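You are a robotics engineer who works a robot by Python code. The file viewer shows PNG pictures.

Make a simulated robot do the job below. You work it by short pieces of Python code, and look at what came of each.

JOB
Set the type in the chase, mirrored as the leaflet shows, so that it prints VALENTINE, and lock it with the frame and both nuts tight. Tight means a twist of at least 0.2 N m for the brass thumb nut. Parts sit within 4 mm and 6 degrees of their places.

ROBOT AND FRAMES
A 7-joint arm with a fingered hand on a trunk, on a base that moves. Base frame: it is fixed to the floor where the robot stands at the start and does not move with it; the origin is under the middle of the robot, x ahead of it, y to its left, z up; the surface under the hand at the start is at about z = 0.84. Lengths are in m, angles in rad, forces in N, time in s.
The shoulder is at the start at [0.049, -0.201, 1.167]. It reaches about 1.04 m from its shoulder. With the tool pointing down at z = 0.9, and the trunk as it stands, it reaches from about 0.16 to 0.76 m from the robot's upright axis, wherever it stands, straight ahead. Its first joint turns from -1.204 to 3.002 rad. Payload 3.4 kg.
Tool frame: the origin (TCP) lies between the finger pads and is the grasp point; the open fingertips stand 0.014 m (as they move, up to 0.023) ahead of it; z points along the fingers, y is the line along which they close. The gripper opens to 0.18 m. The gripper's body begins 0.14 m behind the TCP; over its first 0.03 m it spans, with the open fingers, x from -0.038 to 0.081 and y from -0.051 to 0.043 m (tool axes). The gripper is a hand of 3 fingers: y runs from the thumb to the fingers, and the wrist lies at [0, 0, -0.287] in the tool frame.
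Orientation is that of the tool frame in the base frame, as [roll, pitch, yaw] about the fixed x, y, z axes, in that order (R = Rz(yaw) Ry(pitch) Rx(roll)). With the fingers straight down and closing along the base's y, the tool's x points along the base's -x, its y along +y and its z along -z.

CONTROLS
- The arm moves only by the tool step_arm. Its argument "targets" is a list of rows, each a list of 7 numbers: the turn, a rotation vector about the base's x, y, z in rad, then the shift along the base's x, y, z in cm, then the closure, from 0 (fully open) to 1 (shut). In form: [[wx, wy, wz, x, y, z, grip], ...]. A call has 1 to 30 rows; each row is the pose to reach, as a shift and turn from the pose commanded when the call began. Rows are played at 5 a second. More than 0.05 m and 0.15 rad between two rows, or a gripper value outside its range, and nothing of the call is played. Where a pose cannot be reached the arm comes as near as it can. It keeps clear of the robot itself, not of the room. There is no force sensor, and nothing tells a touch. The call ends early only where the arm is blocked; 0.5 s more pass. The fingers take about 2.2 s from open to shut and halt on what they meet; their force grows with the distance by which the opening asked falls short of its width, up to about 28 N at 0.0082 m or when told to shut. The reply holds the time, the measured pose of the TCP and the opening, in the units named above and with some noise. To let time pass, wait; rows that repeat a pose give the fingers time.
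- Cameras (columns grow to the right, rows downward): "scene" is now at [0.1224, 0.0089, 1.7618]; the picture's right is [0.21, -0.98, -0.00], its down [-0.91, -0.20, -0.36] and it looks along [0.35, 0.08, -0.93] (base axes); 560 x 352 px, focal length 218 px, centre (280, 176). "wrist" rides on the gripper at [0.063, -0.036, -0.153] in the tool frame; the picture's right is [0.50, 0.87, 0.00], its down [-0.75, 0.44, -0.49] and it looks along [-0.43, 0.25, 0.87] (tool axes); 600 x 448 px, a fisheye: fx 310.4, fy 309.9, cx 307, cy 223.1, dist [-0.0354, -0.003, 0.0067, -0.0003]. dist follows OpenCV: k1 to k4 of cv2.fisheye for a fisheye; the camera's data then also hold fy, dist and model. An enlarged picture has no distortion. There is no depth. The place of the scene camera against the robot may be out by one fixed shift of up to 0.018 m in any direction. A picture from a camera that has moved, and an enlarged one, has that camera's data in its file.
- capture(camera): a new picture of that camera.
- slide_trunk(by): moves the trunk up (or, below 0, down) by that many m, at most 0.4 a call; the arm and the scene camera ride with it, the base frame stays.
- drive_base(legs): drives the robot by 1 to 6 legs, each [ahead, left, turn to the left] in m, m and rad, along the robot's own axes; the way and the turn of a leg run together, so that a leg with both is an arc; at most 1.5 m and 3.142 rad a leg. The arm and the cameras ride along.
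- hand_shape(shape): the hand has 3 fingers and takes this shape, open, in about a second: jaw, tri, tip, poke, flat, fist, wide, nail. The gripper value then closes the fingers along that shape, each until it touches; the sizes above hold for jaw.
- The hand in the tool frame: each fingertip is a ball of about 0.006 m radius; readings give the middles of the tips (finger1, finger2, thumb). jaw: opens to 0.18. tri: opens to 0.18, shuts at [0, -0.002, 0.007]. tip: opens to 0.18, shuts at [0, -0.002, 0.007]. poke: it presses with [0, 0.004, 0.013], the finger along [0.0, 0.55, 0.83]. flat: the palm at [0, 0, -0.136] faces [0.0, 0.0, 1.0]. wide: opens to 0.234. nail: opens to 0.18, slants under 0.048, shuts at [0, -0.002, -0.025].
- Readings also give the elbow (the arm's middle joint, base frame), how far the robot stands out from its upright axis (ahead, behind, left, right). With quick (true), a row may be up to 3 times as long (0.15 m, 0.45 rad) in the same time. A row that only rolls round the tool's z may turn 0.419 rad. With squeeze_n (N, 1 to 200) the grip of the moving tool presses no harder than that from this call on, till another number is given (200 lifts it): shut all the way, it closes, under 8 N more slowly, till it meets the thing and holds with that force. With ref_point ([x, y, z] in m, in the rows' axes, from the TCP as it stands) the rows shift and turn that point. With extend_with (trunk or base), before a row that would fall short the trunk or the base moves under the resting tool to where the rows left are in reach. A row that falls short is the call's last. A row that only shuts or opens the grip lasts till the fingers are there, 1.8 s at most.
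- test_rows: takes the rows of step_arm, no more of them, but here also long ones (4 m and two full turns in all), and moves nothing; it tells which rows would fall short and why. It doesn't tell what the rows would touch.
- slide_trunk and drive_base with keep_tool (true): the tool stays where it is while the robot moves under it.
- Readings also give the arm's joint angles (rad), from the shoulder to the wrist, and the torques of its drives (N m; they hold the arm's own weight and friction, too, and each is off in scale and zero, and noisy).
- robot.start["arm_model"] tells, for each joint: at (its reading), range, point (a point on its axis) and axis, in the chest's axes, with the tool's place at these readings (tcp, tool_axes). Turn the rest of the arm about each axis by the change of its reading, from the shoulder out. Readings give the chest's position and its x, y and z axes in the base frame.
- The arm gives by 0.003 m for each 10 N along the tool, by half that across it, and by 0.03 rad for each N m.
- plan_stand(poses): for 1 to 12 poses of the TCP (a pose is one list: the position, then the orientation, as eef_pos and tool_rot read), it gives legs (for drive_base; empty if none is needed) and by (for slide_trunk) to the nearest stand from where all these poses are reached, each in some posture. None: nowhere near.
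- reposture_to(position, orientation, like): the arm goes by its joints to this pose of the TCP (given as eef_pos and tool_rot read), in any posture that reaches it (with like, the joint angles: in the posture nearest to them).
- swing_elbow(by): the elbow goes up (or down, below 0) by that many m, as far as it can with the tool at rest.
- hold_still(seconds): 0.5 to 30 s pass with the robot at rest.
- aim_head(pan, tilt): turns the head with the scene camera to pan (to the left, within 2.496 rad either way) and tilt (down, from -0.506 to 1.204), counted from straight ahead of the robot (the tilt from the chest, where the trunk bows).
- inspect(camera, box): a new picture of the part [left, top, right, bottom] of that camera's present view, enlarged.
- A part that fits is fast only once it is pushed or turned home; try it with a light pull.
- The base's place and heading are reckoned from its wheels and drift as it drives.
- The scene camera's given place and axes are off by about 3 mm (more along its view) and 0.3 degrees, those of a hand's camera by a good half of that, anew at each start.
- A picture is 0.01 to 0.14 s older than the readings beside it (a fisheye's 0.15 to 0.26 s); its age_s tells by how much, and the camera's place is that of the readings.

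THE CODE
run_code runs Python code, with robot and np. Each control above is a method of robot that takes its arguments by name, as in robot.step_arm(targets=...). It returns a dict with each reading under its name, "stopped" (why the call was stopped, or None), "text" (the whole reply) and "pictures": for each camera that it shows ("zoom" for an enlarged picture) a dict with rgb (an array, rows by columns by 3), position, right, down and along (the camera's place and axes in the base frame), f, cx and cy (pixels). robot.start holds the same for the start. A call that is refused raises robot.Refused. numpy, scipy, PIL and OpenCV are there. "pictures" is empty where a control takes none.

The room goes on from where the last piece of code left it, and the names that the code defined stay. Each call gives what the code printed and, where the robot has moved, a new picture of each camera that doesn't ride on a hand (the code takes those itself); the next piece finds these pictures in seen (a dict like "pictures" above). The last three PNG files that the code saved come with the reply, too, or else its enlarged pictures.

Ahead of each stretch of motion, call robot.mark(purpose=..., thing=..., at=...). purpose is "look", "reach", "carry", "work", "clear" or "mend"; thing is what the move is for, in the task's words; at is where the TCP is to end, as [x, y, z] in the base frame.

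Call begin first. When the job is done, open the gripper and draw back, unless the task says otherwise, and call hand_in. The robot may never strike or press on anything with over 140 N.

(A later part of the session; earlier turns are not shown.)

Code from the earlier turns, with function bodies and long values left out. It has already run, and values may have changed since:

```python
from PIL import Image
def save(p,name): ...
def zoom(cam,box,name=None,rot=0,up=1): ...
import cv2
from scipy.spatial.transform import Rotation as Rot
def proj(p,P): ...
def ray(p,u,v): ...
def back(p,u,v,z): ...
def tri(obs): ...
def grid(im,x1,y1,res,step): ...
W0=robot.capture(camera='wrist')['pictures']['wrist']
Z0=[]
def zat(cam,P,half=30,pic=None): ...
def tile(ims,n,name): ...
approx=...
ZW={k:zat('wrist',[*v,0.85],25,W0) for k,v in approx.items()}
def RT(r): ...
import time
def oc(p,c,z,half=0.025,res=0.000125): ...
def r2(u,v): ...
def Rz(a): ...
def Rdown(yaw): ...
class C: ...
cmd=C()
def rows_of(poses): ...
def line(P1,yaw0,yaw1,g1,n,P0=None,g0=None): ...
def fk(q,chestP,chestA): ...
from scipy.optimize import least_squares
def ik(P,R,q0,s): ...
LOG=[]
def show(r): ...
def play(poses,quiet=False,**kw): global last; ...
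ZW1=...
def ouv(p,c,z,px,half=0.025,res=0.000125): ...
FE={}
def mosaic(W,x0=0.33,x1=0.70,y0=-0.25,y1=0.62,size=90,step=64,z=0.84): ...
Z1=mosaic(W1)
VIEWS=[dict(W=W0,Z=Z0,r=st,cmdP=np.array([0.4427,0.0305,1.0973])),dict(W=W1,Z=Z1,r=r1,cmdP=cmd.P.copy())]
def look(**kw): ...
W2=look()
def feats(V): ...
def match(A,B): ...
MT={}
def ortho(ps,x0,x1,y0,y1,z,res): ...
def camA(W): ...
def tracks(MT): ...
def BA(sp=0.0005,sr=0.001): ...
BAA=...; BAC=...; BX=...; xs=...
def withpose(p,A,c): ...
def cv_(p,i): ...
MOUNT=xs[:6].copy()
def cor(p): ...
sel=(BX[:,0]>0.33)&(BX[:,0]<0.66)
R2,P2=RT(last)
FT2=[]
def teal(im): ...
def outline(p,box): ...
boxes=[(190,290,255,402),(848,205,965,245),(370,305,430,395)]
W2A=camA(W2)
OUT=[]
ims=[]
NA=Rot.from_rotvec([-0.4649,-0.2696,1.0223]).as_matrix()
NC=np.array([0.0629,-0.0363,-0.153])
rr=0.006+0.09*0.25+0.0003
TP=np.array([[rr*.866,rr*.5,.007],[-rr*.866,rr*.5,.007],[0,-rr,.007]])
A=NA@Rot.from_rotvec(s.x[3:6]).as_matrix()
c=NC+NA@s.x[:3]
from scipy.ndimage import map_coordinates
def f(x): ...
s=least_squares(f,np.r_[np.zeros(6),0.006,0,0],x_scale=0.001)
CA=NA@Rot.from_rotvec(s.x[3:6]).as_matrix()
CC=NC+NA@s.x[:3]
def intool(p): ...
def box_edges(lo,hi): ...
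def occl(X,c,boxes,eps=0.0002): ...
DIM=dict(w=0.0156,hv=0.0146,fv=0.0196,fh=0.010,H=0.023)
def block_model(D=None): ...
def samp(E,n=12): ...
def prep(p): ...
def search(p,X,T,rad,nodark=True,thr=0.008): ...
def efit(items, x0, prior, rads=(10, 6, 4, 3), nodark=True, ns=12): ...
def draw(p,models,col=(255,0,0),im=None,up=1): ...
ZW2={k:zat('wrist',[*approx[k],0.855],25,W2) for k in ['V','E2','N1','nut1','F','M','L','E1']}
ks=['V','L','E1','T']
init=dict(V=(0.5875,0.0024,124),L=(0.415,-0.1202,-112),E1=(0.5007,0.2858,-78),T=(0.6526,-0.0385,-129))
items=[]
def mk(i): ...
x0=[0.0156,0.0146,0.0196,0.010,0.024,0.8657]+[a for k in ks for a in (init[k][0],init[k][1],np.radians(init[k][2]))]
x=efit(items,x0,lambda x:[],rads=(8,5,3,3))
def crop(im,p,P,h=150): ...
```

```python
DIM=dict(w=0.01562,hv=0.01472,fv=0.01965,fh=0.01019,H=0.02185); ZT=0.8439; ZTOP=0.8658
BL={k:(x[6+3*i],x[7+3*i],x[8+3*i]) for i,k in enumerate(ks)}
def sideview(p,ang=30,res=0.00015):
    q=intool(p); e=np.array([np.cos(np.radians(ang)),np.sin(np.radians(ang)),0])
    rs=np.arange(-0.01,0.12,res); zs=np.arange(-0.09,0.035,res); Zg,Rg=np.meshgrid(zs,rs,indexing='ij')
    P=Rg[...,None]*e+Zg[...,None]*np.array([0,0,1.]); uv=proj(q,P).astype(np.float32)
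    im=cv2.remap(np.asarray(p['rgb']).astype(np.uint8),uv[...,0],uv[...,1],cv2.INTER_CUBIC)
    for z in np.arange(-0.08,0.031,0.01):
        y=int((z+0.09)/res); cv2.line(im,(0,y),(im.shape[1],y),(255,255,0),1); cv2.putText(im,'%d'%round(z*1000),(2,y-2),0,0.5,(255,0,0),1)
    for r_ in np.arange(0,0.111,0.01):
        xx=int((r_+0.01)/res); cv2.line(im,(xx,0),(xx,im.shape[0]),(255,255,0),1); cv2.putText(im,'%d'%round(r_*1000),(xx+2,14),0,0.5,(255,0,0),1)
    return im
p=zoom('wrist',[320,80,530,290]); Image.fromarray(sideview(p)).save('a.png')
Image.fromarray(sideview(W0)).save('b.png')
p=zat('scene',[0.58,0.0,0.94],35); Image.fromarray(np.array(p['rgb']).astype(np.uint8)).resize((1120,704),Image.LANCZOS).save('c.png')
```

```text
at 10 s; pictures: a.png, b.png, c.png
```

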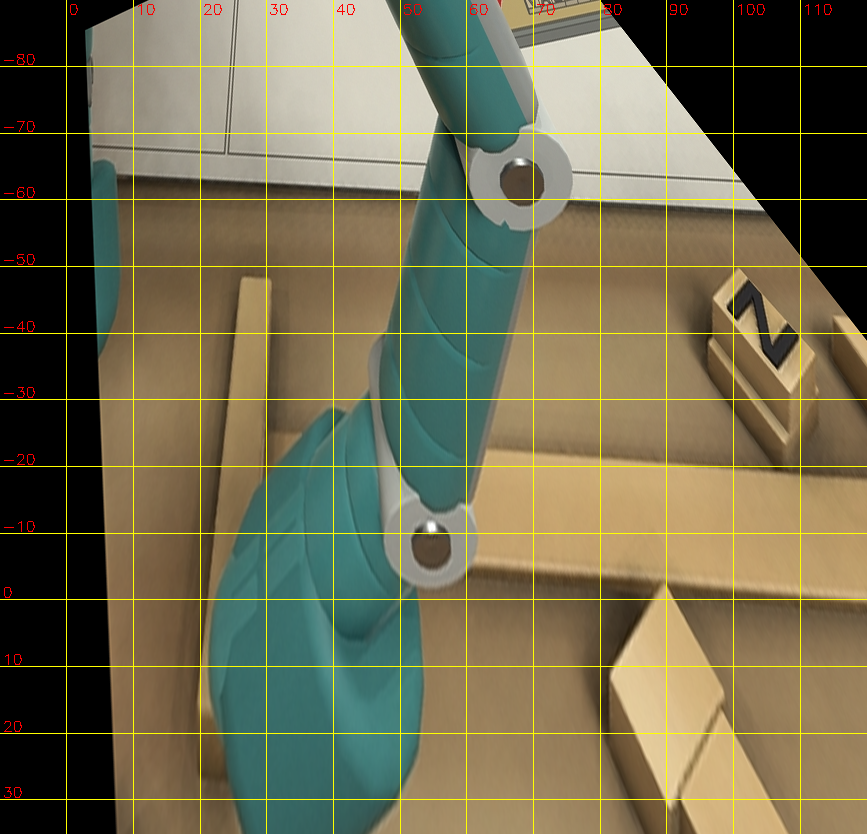

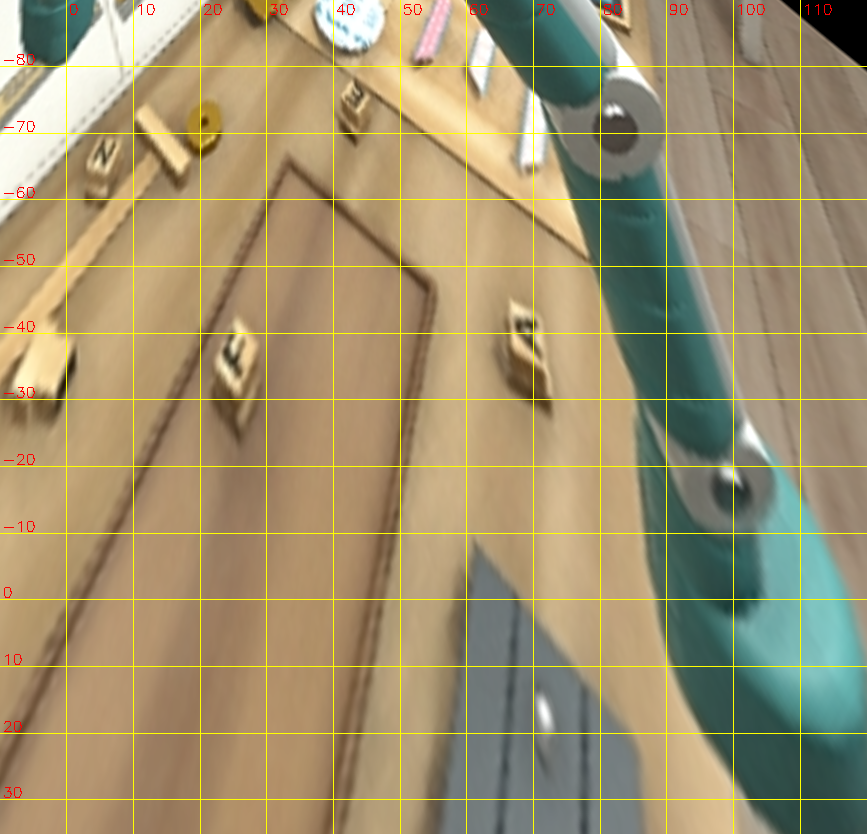

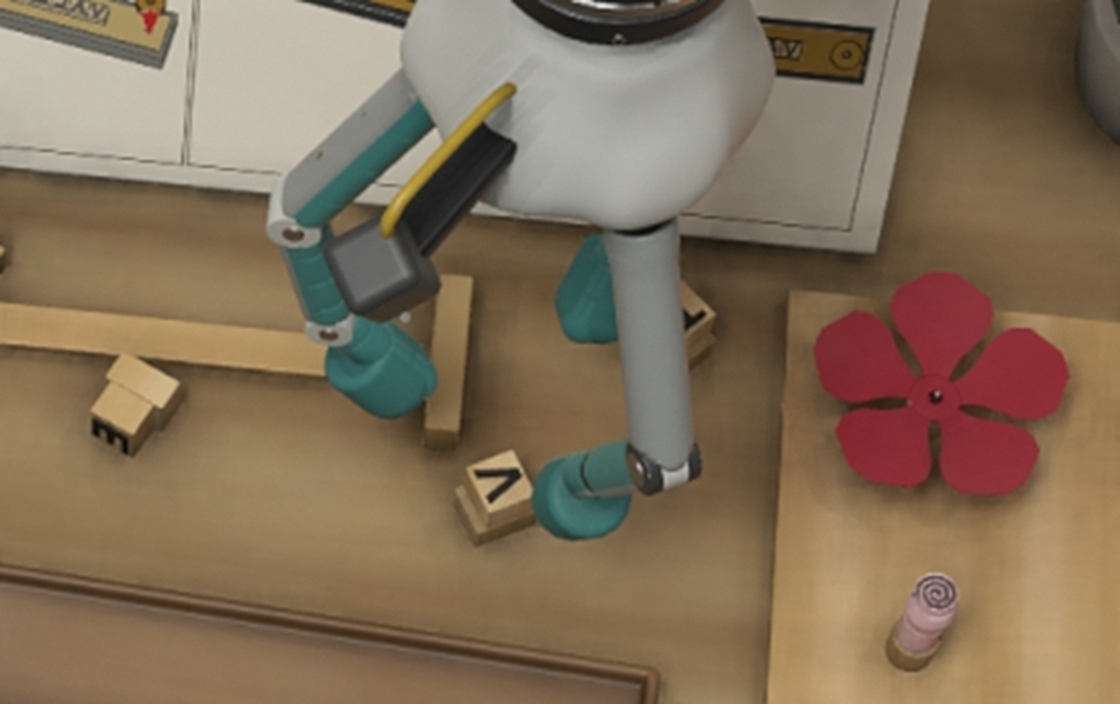

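```python
def toolfromcam(A,c):
    R=A@CA.T; return R,c-R@CC
for i,V in enumerate(VIEWS):
    R,P=toolfromcam(BAA[i],BAC[i]); Rr,Pr=RT(V['r'])
    print('vis',P.round(4),Rot.from_matrix(R).as_euler('xyz').round(4),'vis-read',((P-Pr)*1000).round(1),(Rot.from_matrix(R@Rr.T).as_rotvec()*1000).round(1),'vis-cmd',((P-V['cmdP'])*1000).round(1))
O1=grid(ortho([cv_(p,1) for p in Z1],0.52,0.70,-0.08,0.28,0.854,0.0003),0.70,0.28,0.0003,0.02); Image.fromarray(O1).save('a.png')
O0=grid(ortho([cv_(p,0) for p in Z0],0.52,0.70,-0.08,0.28,0.854,0.0003),0.70,0.28,0.0003,0.02); Image.fromarray(O0).save('b.png')
```

```text
vis [0.4443 0.0291 1.0949] [ 3.1386e+00 -3.0000e-03  3.1408e+00] vis-read [ 1.6 -1.4 -2.4] [-0.6  1.  -0.3] vis-cmd [ 1.6 -1.4 -2.4]
vis [0.5085 0.017  1.0181] [-3.1354e+00 -7.0000e-04 -1.7680e-01] vis-read [-0.4 -2.7 -2.2] [-0.9 -2.6  1.2] vis-cmd [-1.5 -1.  -1.9]
vis [0.5877 0.0014 0.9255] [-3.1347e+00 -2.9000e-03  2.1541e+00] vis-read [-0.3 -2.1  0.1] [  1.4   1.3 -11.9] vis-cmd [-2.3 -0.6  0.5]
at 10 s; pictures: a.png, b.png
```

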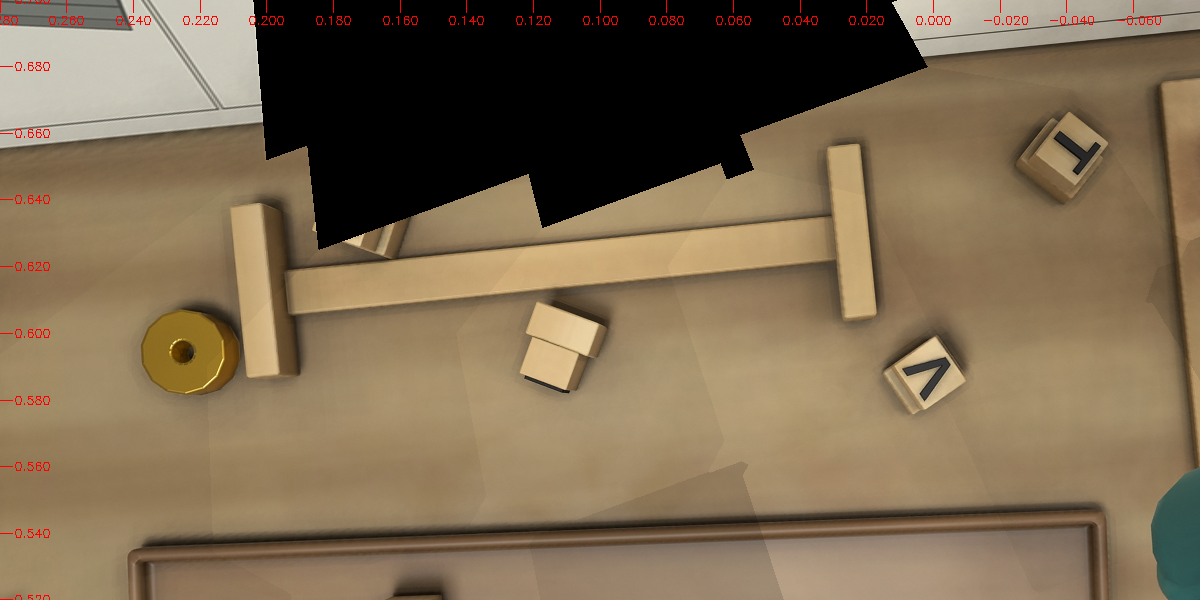

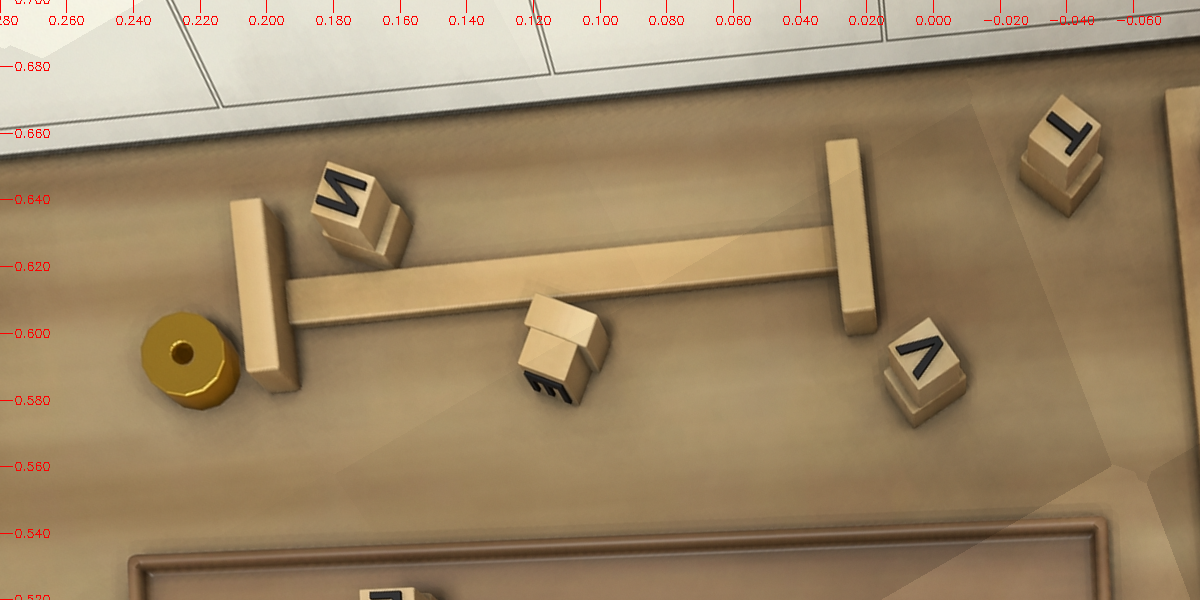

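```python
from scipy.spatial.transform import Slerp
def seg(P0,R0,g0,P1,R1,g1,ss):
    rv=Rot.from_matrix(R1@R0.T).as_rotvec()
    return [(P0+(P1-P0)*s,Rot.from_rotvec(rv*s).as_matrix()@R0,g0+(g1-g0)*s) for s in ss]
def ease(n): 
    s=np.arange(1,n+1)/n; return 1-(1-s)**1.7
vis=C()
def setvis(R,P):
    vis.R,vis.P=R,P; vis.dR=cmd.R@R.T; vis.dP=cmd.P-P   # command = map pose + offset
    print('vis',P.round(4),Rot.from_matrix(R).as_euler('xyz').round(4),'cmd-vis mm',(vis.dP*1000).round(2),'mrad',(Rot.from_matrix(vis.dR).as_rotvec()*1000).round(1))
def tocmd(P,R): return np.array(P)+vis.dP, vis.dR@R
setvis(*toolfromcam(BAA[2],BAC[2]))
def grasp_pose(b,ztop=ZTOP,delta=0.0025,depth=0.004):
    R=Rdown(b[2]); return np.array([b[0],b[1],ztop-depth+0.007])-delta*R[:,1],R
P,R=tocmd(*grasp_pose(BL['V']))
r=play(seg(cmd.P,cmd.R,cmd.g,P,R,0.83,ease(6))); cmd.yaw=BL['V'][2]
def handzoom(half=32,zt=0.007):
    W=robot.capture(camera='wrist')['pictures']['wrist']; u,v=proj(intool(W),np.array([0,0,zt]))
    return zoom('wrist',[int(u-half),int(v-half),int(u+half),int(v+half)])
def fit_tool(p,x0,sig,rads=(14,8,5,3),R0=None):
    # block pose in the tool frame: x = position of top middle, rotation vector about the nominal
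    R0=np.diag([1.,-1,-1]) if R0 is None else R0
    E,B=block_model(); q=intool(p); x0=np.array(x0,float)
    fn=lambda x:(E,B,Rot.from_rotvec(x[3:]).as_matrix()@R0,x[:3])
    x=efit([(q,fn)],x0,lambda x:(x-x0)/np.array(sig),rads,ns=24)
    print('in tool mm',(x[:3]*1000).round(2),'deg',np.degrees(x[3:]).round(2),efit.n,round(efit.rms,2))
    return x,draw(q,[fn(x)],up=2)
p=handzoom(); xb,im=fit_tool(p,[0,0.0025,0.003,0,0,0],[.003,.003,.002,.01,.01,.05]); Image.fromarray(im).save('a.png')
p=zat('scene',[0.58,0.0,0.88],35); Image.fromarray(np.array(p['rgb']).astype(np.uint8)).resize((1120,704),Image.LANCZOS).save('b.png')
```

```text
vis [0.5877 0.0014 0.9255] [-3.1347e+00 -2.9000e-03  2.1541e+00] cmd-vis mm [ 2.33  0.63 -0.53] mrad [ 1.4 -7.3 10.1]
t 11.2 stop None pos [0.5867, 0.002, 0.8672] rot [3.14, 0.0, 2.184] w 0.0313 
 tips [[0.019, 0.0115, 0.0069], [-0.0197, 0.0113, 0.0083], [0.0001, -0.0219, 0.0072]] 
 q [1.613, 0.374, -1.511, 1.375, -1.634, 1.6, -2.756] tq [27.68, -1.19, 9.74, -0.36, 0.92, -0.05, -0.08] 
 cmd [0.5879 0.0017 0.8683] [3.135e+00 3.000e-03 2.185e+00] 0.83 chest [0.034, -0.0033, 1.1692] elbow [0.4195, -0.3117, 1.1525]
in tool mm [0.56 2.82 1.91] deg [ 0.17 -0.04 -1.32] 51 0.46
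at 11 s; pictures: scene, a.png, b.png
```

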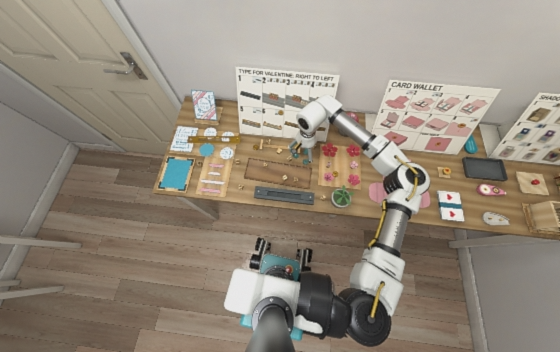

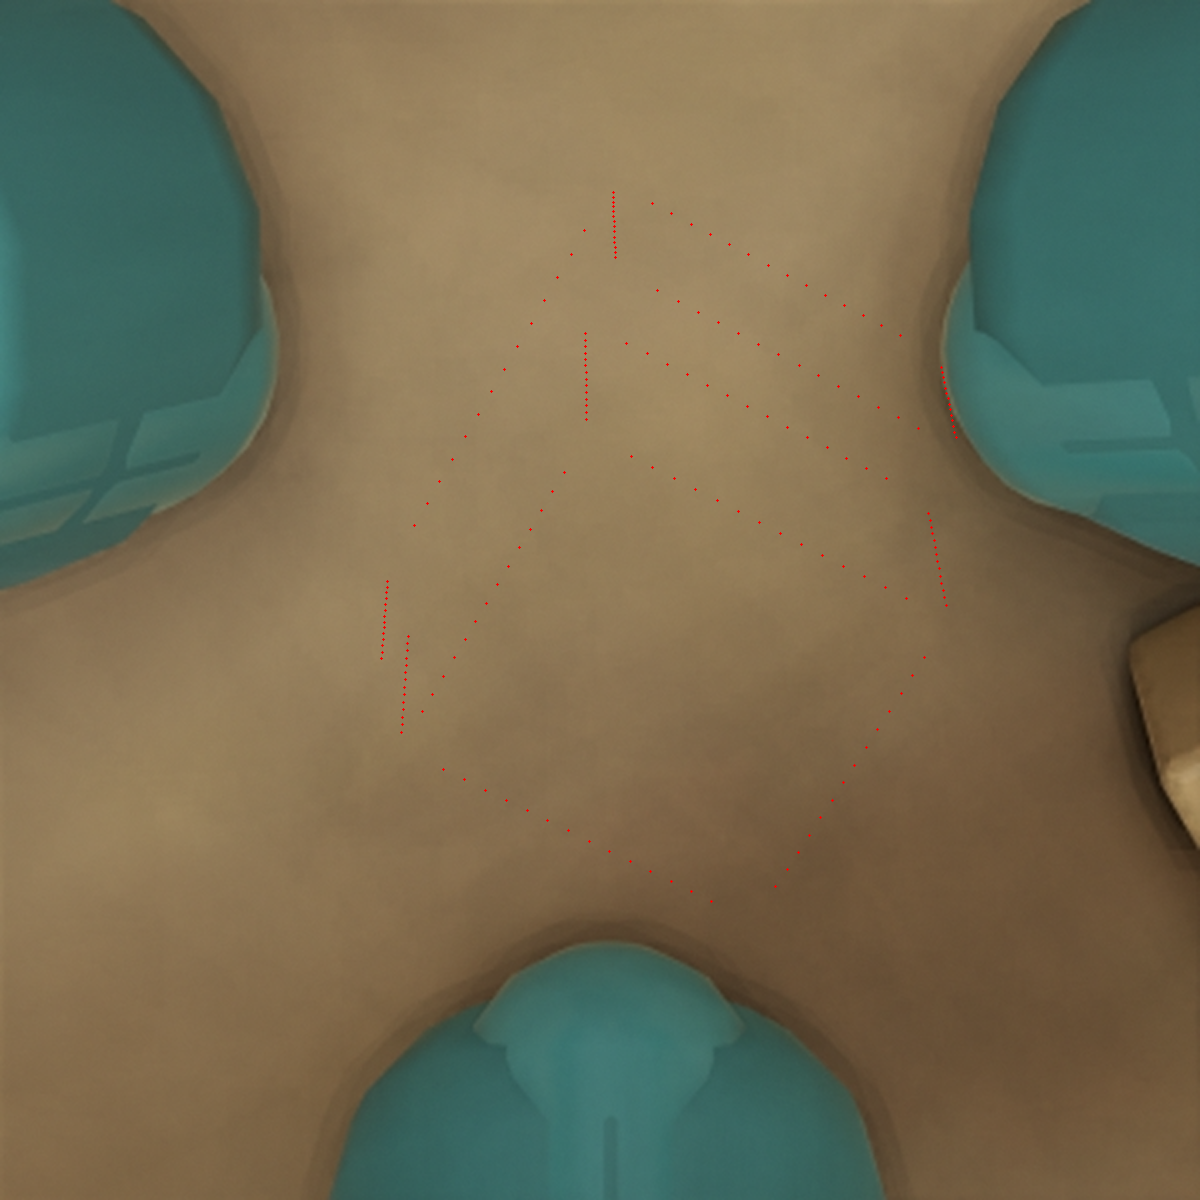

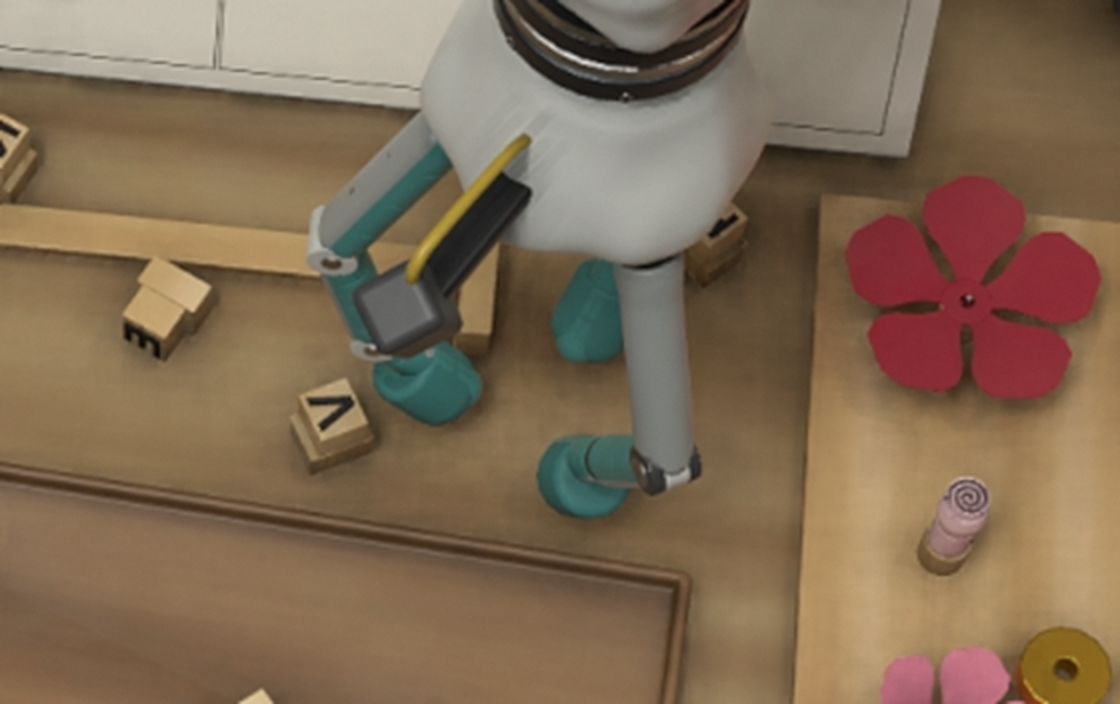

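```python
W3=look(); save(W3,'a.png')
t0=time.time(); feats(VIEWS[3])
for a in range(3): MT[a,3]=match(VIEWS[a],VIEWS[3]); print(a,len(MT[a,3]))
xs,(BAA,BAC),BX=BA(0.001,0.002); print(time.time()-t0)
for i,V in enumerate(VIEWS):
    R,P=toolfromcam(BAA[i],BAC[i]); Rr,Pr=RT(V['r'])
    print('vis',P.round(4),Rot.from_matrix(R).as_euler('xyz').round(4),'vis-read',((P-Pr)*1000).round(1),(Rot.from_matrix(R@Rr.T).as_rotvec()*1000).round(1),'vis-cmd',((P-V['cmdP'])*1000).round(1))
O1=grid(ortho([cv_(p,3) for p in VIEWS[3]['Z']],0.50,0.70,-0.10,0.20,0.8658,0.00025),0.70,0.20,0.00025,0.02); Image.fromarray(O1).save('b.png')
print(last['text'])
```

```text
0 88
1 65
2 158
mount [-2.04  0.48  0.23 -2.63  0.01  0.57] cost 483.4 med res mm 0.04754049807037704
[[ 0.83 -0.23 -0.5   0.64 -1.29  2.66]
 [-0.2  -0.16 -1.07 -0.64  0.08  1.88]
 [-0.27  0.87 -0.57 -0.07  0.75 -6.5 ]
 [-0.38 -0.5   2.13 -0.03 -0.05  1.73]]
10.42052698135376
vis [0.4436 0.0291 1.0947] [ 3.1384e+00 -3.1000e-03  3.1407e+00] vis-read [ 0.9 -1.4 -2.6] [-0.4  1.1 -0.4] vis-cmd [ 0.9 -1.4 -2.6]
vis [0.509  0.0173 1.0174] [-3.1352e+00 -7.0000e-04 -1.7700e-01] vis-read [ 0.1 -2.4 -2.9] [-0.7 -2.6  1. ] vis-cmd [-1.  -0.7 -2.6]
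vis [0.5879 0.0016 0.9243] [-3.1348e+00 -2.9000e-03  2.1539e+00] vis-read [-0.1 -1.9 -1.1] [  1.5   1.2 -12.1] vis-cmd [-2.1 -0.4 -0.7]
vis [0.586 0.001 0.87 ] [ 3.1405e+00 -9.0000e-04  2.1818e+00] vis-read [-0.7 -1.   2.8] [ 0.4  0.9 -2.2] vis-cmd [-1.9 -0.7  1.7]
time_s: 11.2
eef_pos: [0.5867, 0.002, 0.8672]
tool_rot: [3.14, 0.0, 2.184]
width: 0.0313
shape: jaw
fingertips: [[0.019, 0.0115, 0.0069], [-0.0197, 0.0113, 0.0083], [0.0001, -0.0219, 0.0072]]
joint angles: [1.613, 0.374, -1.511, 1.375, -1.634, 1.6, -2.756]
joint torques: [27.68, -1.19, 9.74, -0.36, 0.92, -0.05, -0.08]
elbow: [0.4195, -0.3117, 1.1525]
joints allow a turn about the tool's z of: [5.76, -0.175]
trunk travel left (down, up): [-0.275, 0.267]
robot x, y, heading: [-0.0, -0.0005, 0.0]
stands out: [0.691, 0.256, 0.239, 0.389]
chest position: [0.034, -0.0033, 1.1692]
chest axes: [[0.995, 0.0003, -0.0996], [0.0, 1.0, 0.0028], [0.0996, -0.0028, 0.995]]
head pan, tilt: [0.216, 1.201]
at 11 s; pictures: a.png, b.png
```

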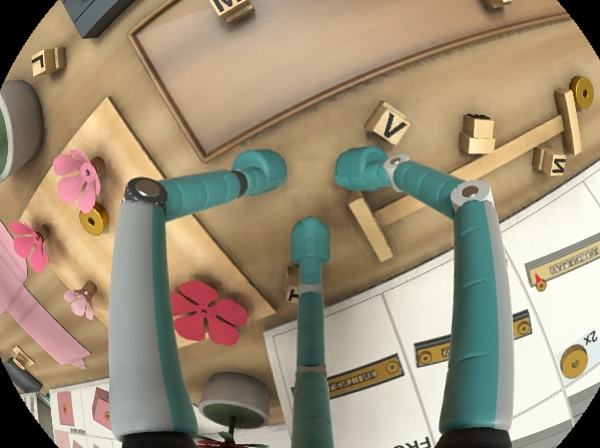

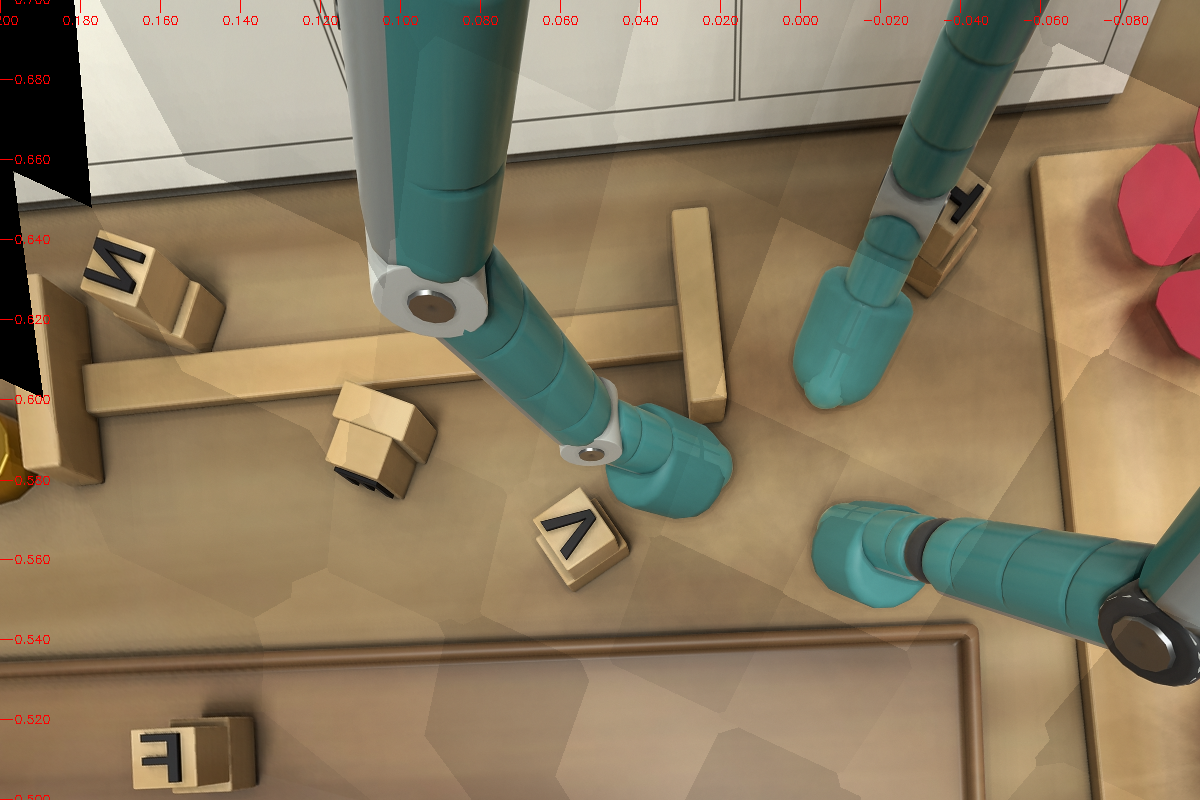

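```python
pa=zoom('wrist',[350,90,430,170])
r=robot.hold_still(seconds=0.5); last=r; LOG.append(r); show(r)
pb=zoom('wrist',[350,90,430,170])
print(pa['position'],pb['position'],pa['along'],pb['along'],pa['right'],pb['right'],pa['age_s'],pb['age_s'])
ga=cv2.cvtColor(np.array(pa['rgb']).astype(np.uint8),cv2.COLOR_RGB2GRAY).astype(np.float32); gb=cv2.cvtColor(np.array(pb['rgb']).astype(np.uint8),cv2.COLOR_RGB2GRAY).astype(np.float32)
print(cv2.phaseCorrelate(ga[100:380,150:430],gb[100:380,150:430]),pa['f'])
tile([pa['rgb'],pb['rgb']],2,'a.png')
for V in VIEWS:
    R,P=RT(V['r']); A=camA(V['W']); Rg=A@NA.T; Pg=V['W']['position']-Rg@NC; print('cam-implied',Pg.round(4),'read',P,'cmd',V['cmdP'].round(4),'fk',fk(V['r']['joint angles'],V['r']['chest position'],V['r']['chest axes'])[0].round(4))
```

```text
t 11.7 stop None pos [0.5865, 0.002, 0.8669] rot [3.14, 0.0, 2.184] w 0.0313 
 tips [[0.019, 0.0115, 0.0069], [-0.0197, 0.0113, 0.0083], [0.0001, -0.0219, 0.0072]] 
 q [1.613, 0.374, -1.511, 1.375, -1.634, 1.6, -2.756] tq [27.59, -1.62, 9.75, -0.77, 0.96, 0.09, -0.04] 
 cmd [0.5879 0.0017 0.8683] [3.135e+00 3.000e-03 2.185e+00] 0.83 chest [0.034, -0.0033, 1.1692] elbow [0.4173, -0.3131, 1.149]
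[0.5211 0.0321 1.0206] [0.521  0.032  1.0203] [ 0.447  -0.2078 -0.87  ] [ 0.4468 -0.2078 -0.8701] [ 4.207e-01  9.072e-01 -6.000e-04] [ 4.206e-01  9.072e-01 -8.000e-04] 0.241 0.215
((0.16139393304732153, 0.14180599676919314), 0.24113990918353753) 1875.6
cam-implied [0.4432 0.0299 1.095 ] read [0.4427 0.0305 1.0973] cmd [0.4427 0.0305 1.0973] fk [0.4393 0.0332 1.0969]
cam-implied [0.5086 0.017  1.0184] read [0.5089 0.0197 1.0203] cmd [0.51  0.018 1.02 ] fk [0.506  0.0226 1.0214]
cam-implied [0.5894 0.0013 0.9248] read [0.588  0.0035 0.9254] cmd [0.59  0.002 0.925] fk [0.5852 0.0048 0.9269]
cam-implied [0.5873 0.0015 0.8677] read [0.5867 0.002  0.8672] cmd [0.5879 0.0017 0.8683] fk [0.584  0.0043 0.871 ]
at 12 s; pictures: scene, a.png
```

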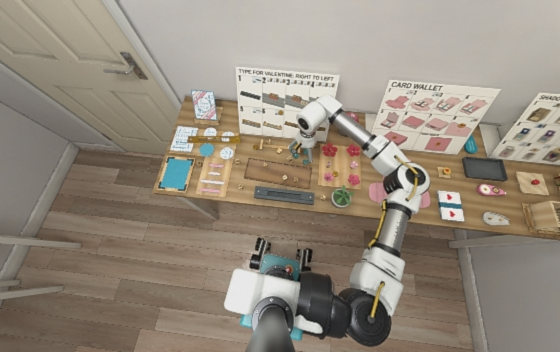

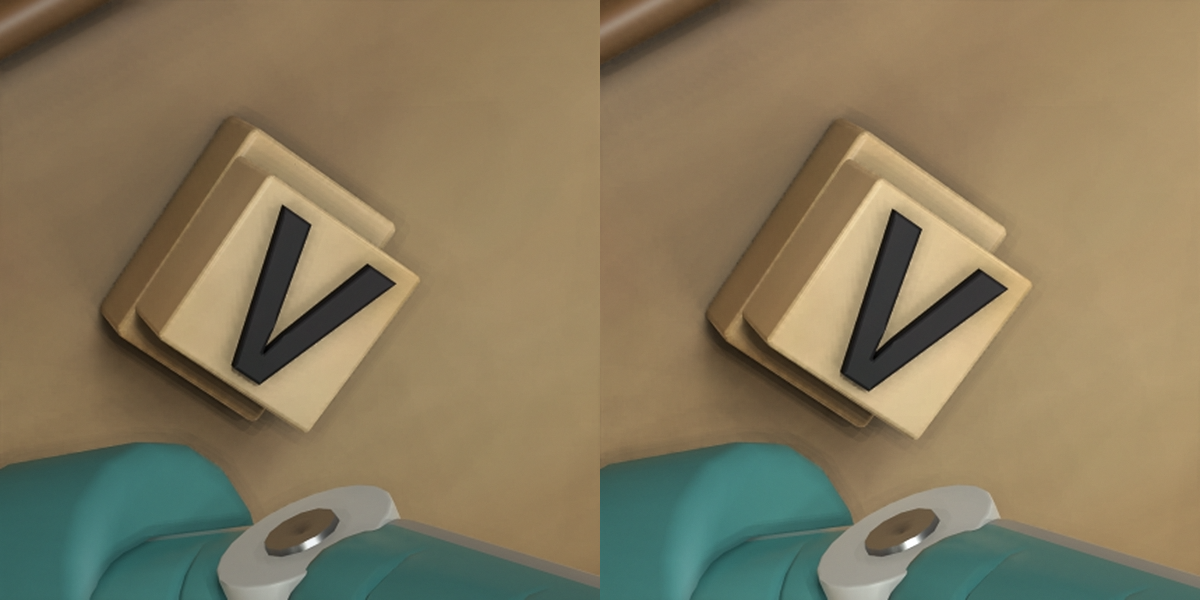

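```python
W4=look(); feats(VIEWS[4])
for a in range(3): MT[a,4]=match(VIEWS[a],VIEWS[4])
for k in [k for k in MT if 3 in k]: del MT[k]
for i,V in enumerate(VIEWS): V['settled']=i in (0,4)
def BA(quiet=False):
    TR=tracks(MT); nv=len(VIEWS)
    sp=np.array([0.0006 if V['settled'] else 0.003 for V in VIEWS])[:,None]; sr=np.array([[0.0015]*3 if V['settled'] else [0.003,0.003,0.015] for V in VIEWS])
    ti=np.array([t for t,g in enumerate(TR) for _ in g]); vi=np.array([v for g in TR for v,_ in g]); D=np.array([VIEWS[v]['d'][i] for g in TR for v,i in g])
    As=np.array([camA(V['W']) for V in VIEWS]); Cs=np.array([V['W']['position'] for V in VIEWS])
    Dc=np.einsum('nji,nj->ni',As[vi],D)
    def cams(x):
        dv=x[6:].reshape(nv,6)
        A=Rot.from_rotvec(dv[:,3:]).as_matrix()@As@Rot.from_rotvec(x[3:6]).as_matrix(); c=Cs+As@x[:3]+dv[:,:3]; return A,c
    def pts(x):
        A,c=cams(x); d=np.einsum('nij,nj->ni',A[vi],Dc); M=np.eye(3)-d[:,:,None]*d[:,None,:]
        AA=np.zeros((len(TR),3,3)); bb=np.zeros((len(TR),3)); np.add.at(AA,ti,M); np.add.at(bb,ti,np.einsum('nij,nj->ni',M,c[vi]))
        X=np.linalg.solve(AA+1e-12*np.eye(3),bb[...,None])[...,0]; e=np.einsum('nij,nj->ni',M,X[ti]-c[vi])/np.linalg.norm(X[ti]-c[vi],axis=1)[:,None]*0.3; return X,e
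    def f(x):
        X,e=pts(x); e=e/0.0001; n2=(e**2).sum(1,keepdims=True); e=e*np.sqrt(np.log1p(n2+1e-9)/(n2+1e-9))
        dv=x[6:].reshape(nv,6)
        return np.r_[e.ravel(),(x[:3]-FM[:3])/[0.0005,0.0005,0.0015],(x[3:6]-FM[3:])/0.002,(dv[:,:3]/sp).ravel(),(dv[:,3:]/sr).ravel()]
    s=least_squares(f,np.zeros(6+6*nv),x_scale=0.001); X,e=pts(s.x)
    print('mount',(s.x[:6]*1000).round(2),'cost',round(s.cost,1),'med res mm',np.median(np.linalg.norm(e,axis=1))*1000); print((s.x[6:].reshape(nv,6)*1000).round(2))
    BA.TR=TR; BA.err=np.zeros(len(TR)); np.maximum.at(BA.err,ti,np.linalg.norm(e,axis=1))
    return s.x,cams(s.x),X
FM=np.array([-1.68,0.79,0.3,-4.0,0.5,-1.5])/1000
xs,(BAA,BAC),BX=BA()
for k in ['V0','V2','L0','E10','T0','I0','sL','sR','cNL','cFR','cNR']:
    X,e=tri([(cv_(p,i),u,v) for i,(p,u,v) in enumerate(FE[k])]); print(k,X.round(4),np.round(e,4))
for i,V in enumerate(VIEWS):
    R,P=toolfromcam(BAA[i],BAC[i]); Rr,Pr=RT(V['r'])
    print('vis',P.round(4),Rot.from_matrix(R).as_euler('xyz').round(4),'vis-read',((P-Pr)*1000).round(1),(Rot.from_matrix(R@Rr.T).as_rotvec()*1000).round(1),'vis-cmd',((P-V['cmdP'])*1000).round(1))
```

```text
mount [-1.92  0.77  0.18 -3.79  0.63 -1.25] cost 446.4 med res mm 0.03666686566580333
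[[ 0.33 -0.02  0.21  0.08 -0.57  0.53]
 [ 0.23  0.51 -0.52 -0.79 -1.57 -0.32]
 [-0.37  1.39 -0.31  0.2   1.19 -8.71]
 [ 0.    0.    0.    0.   -0.   -0.  ]
 [-0.33 -0.06 -0.18  0.14  0.01 -0.54]]
V0 [0.5993 0.0012 0.863 ] [0.0001 0.0001]
V2 [0.578  0.0045 0.8635] [0. 0.]
L0 [ 0.4243 -0.117   0.8632] [0.0002 0.0002]
E10 [0.5072 0.2976 0.8628] [0.0001 0.0001]
T0 [ 0.6648 -0.0378  0.863 ] [0.0001 0.0001]
I0 [0.4786 0.0593 0.8671] [0. 0.]
sL [0.3799 0.1567 0.8709] [0. 0.]
sR [ 0.4003 -0.0641  0.8711] [0.0001 0.0001]
cNL [0.3525 0.1729 0.859 ] [0.0001 0.0001]
cFR [ 0.4277 -0.0806  0.8587] [0.0001 0.0001]
cNR [ 0.3765 -0.0853  0.8592] [0.0001 0.0001]
vis [0.4434 0.0295 1.0956] [ 3.1387e+00 -2.6000e-03  3.1405e+00] vis-read [ 0.7 -1.  -1.7] [-0.7  0.6 -0.7] vis-cmd [ 0.7 -1.  -1.7]
vis [0.5093 0.0178 1.0181] [-3.1354e+00 -1.2000e-03 -1.7730e-01] vis-read [ 0.4 -1.9 -2.2] [-0.9 -3.1  0.7] vis-cmd [-0.7 -0.2 -1.9]
vis [0.5881 0.0021 0.9248] [-3.1349e+00 -2.2000e-03  2.1536e+00] vis-read [ 0.1 -1.4 -0.6] [  0.9   0.8 -12.4] vis-cmd [-1.9  0.1 -0.2]
vis [0.5868 0.0014 0.8681] [3.1402e+00 2.0000e-04 2.1820e+00] vis-read [ 0.1 -0.6  0.9] [-0.3  0.1 -2. ] vis-cmd [-1.1 -0.3 -0.1]
vis [0.5863 0.0012 0.8676] [3.1404 0.     2.1815] vis-read [-0.2 -0.8  0.7] [-0.3  0.3 -2.5] vis-cmd [-1.6 -0.5 -0.6]
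at 12 s; pictures: 290_zoom.png, 291_zoom.png, 292_zoom.png
```

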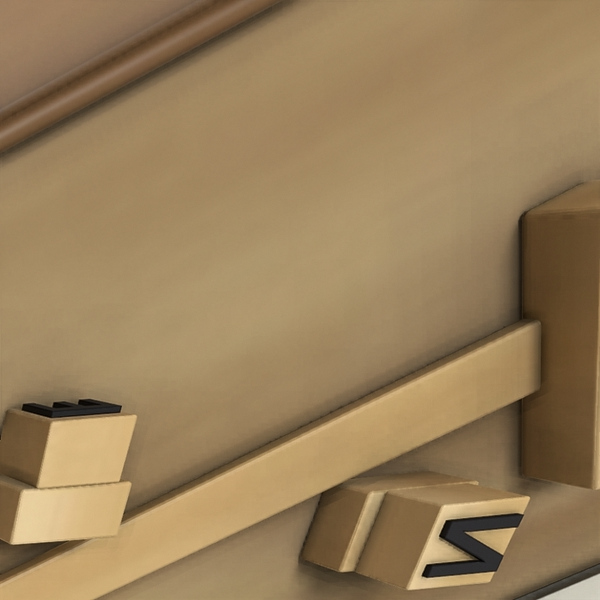

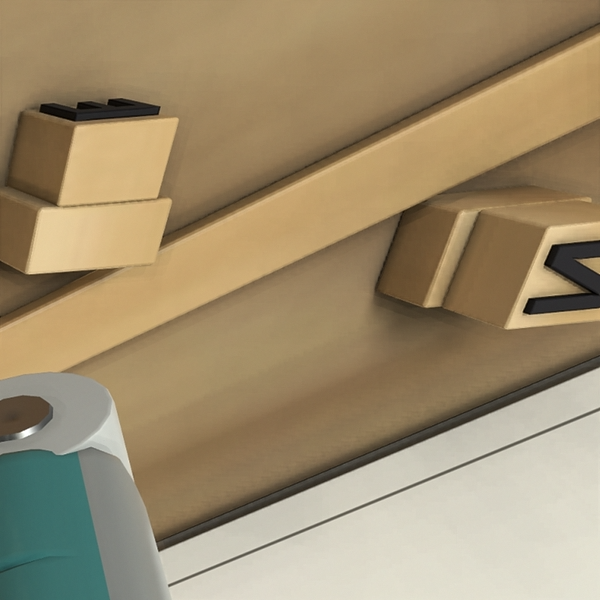

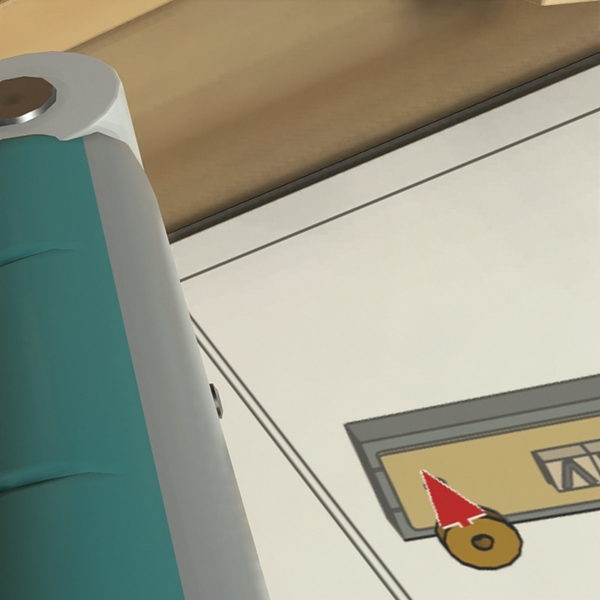

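```python
MOUNT=xs[:6].copy()
CA=NA@Rot.from_rotvec(MOUNT[3:]).as_matrix(); CC=NC+NA@MOUNT[:3]
approx['V4']=(0.565,0.056)
ZW4={k:zat('wrist',[*approx[k],0.853],25,W4) for k in ['V4','E2','N1']}
approx['N1']=(0.635,0.172)
ks=['V','L','E1','T','A','N1','V4']; init=dict(V=(0.5886,0.0029,124.6),L=(0.4145,-0.1208,-113),E1=(0.5011,0.2885,-76.5),T=(0.654,-0.0385,-128.5),A=(0.386,0.2415,-5),N1=(0.635,0.1725,72),V4=(0.566,0.0565,127))
for k,(u,v) in dict(A=(220,200),N1=(205,210)).items():
    p,uu,vv=ouv(ZW[k],dict(A=(0.384,0.243),N1=(0.633,0.174))[k],.862,(u,v)); X=back(cv_(p,0),uu,vv,0.863); init[k]=(X[0],X[1],init[k][2]); print(k,X)
X=back(cv_(pb,4),299,311,0.863); init['V4']=(X[0],X[1],127); print(X)
items=[]
for i,k in enumerate(ks):
    for vi,Z in [(0,ZW),(1,ZW1),(2,ZW2),(4,ZW4)]:
        if k in Z: items.append((cv_(Z[k],vi),mk(i)))
x0=[0.0158,0.0149,0.0198,0.0102,0.022,0.863]+[a for k in ks for a in (init[k][0],init[k][1],np.radians(init[k][2]))]
x=efit(items,x0,lambda x:[],rads=(10,6,4,3)); print(x.round(5),efit.n,efit.rms)
tile([crop(draw(p,[fn(x)]),p,fn(x)[3]-[0,0,0.01],170) for p,fn in items[8:]],4,'a.png')
DIM=dict(w=x[0],hv=x[1],fv=x[2],fh=x[3],H=x[4]); ZTOP=x[5]; ZT=x[5]-x[4]
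BL={k:(x[6+3*i],x[7+3*i],x[8+3*i]) for i,k in enumerate(ks)}; print(BL)
# chase rectified
c0=np.array([0.390,0.046]); 
Image.fromarray(np.vstack([ortho([cv_(p,0) for p in Z0+[ZW['sL'],ZW['sR']]],0.345,0.435,-0.09,0.185,0.859,0.0002),ortho([cv_(ZW1[k],1) for k in ['sL','sR','cM','cL','cR']],0.345,0.435,-0.09,0.185,0.859,0.0002)])).save('b.png')
```

```text
A [0.38689515 0.23983467 0.863     ]
N1 [0.63527101 0.17358649 0.863     ]
[0.56881441 0.05752741 0.863     ]
[ 0.01573  0.01488  0.01987  0.01024  0.02188  0.86299  0.58867  0.00291
  2.17288  0.41442 -0.12079 -1.97824  0.50103  0.28852 -1.33451  0.65406
 -0.03847 -2.24593  0.38696  0.24001 -0.10672  0.63544  0.17361  1.25118
  0.56896  0.05744  2.17554] 2651 0.6757738118793853
{'V': (np.float64(0.5886670998965597), np.float64(0.0029113316631027768), np.float64(2.172883455087402)), 'L': (np.float64(0.41442131978042124), np.float64(-0.12079183808165665), np.float64(-1.9782376407937161)), 'E1': (np.float64(0.501025947733098), np.float64(0.28851948019413437), np.float64(-1.334509026463466)), 'T': (np.float64(0.6540649180141278), np.float64(-0.03846740320154293), np.float64(-2.2459309463340085)), 'A': (np.float64(0.3869648511937371), np.float64(0.24001162152335628), np.float64(-0.1067170405318694)), 'N1': (np.float64(0.6354410930844484), np.float64(0.17360643296517264), np.float64(1.251184198189277)), 'V4': (np.float64(0.5689621238072157), np.float64(0.05743795774835166), np.float64(2.1755351696237475))}
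at 12 s; pictures: a.png, b.png
```

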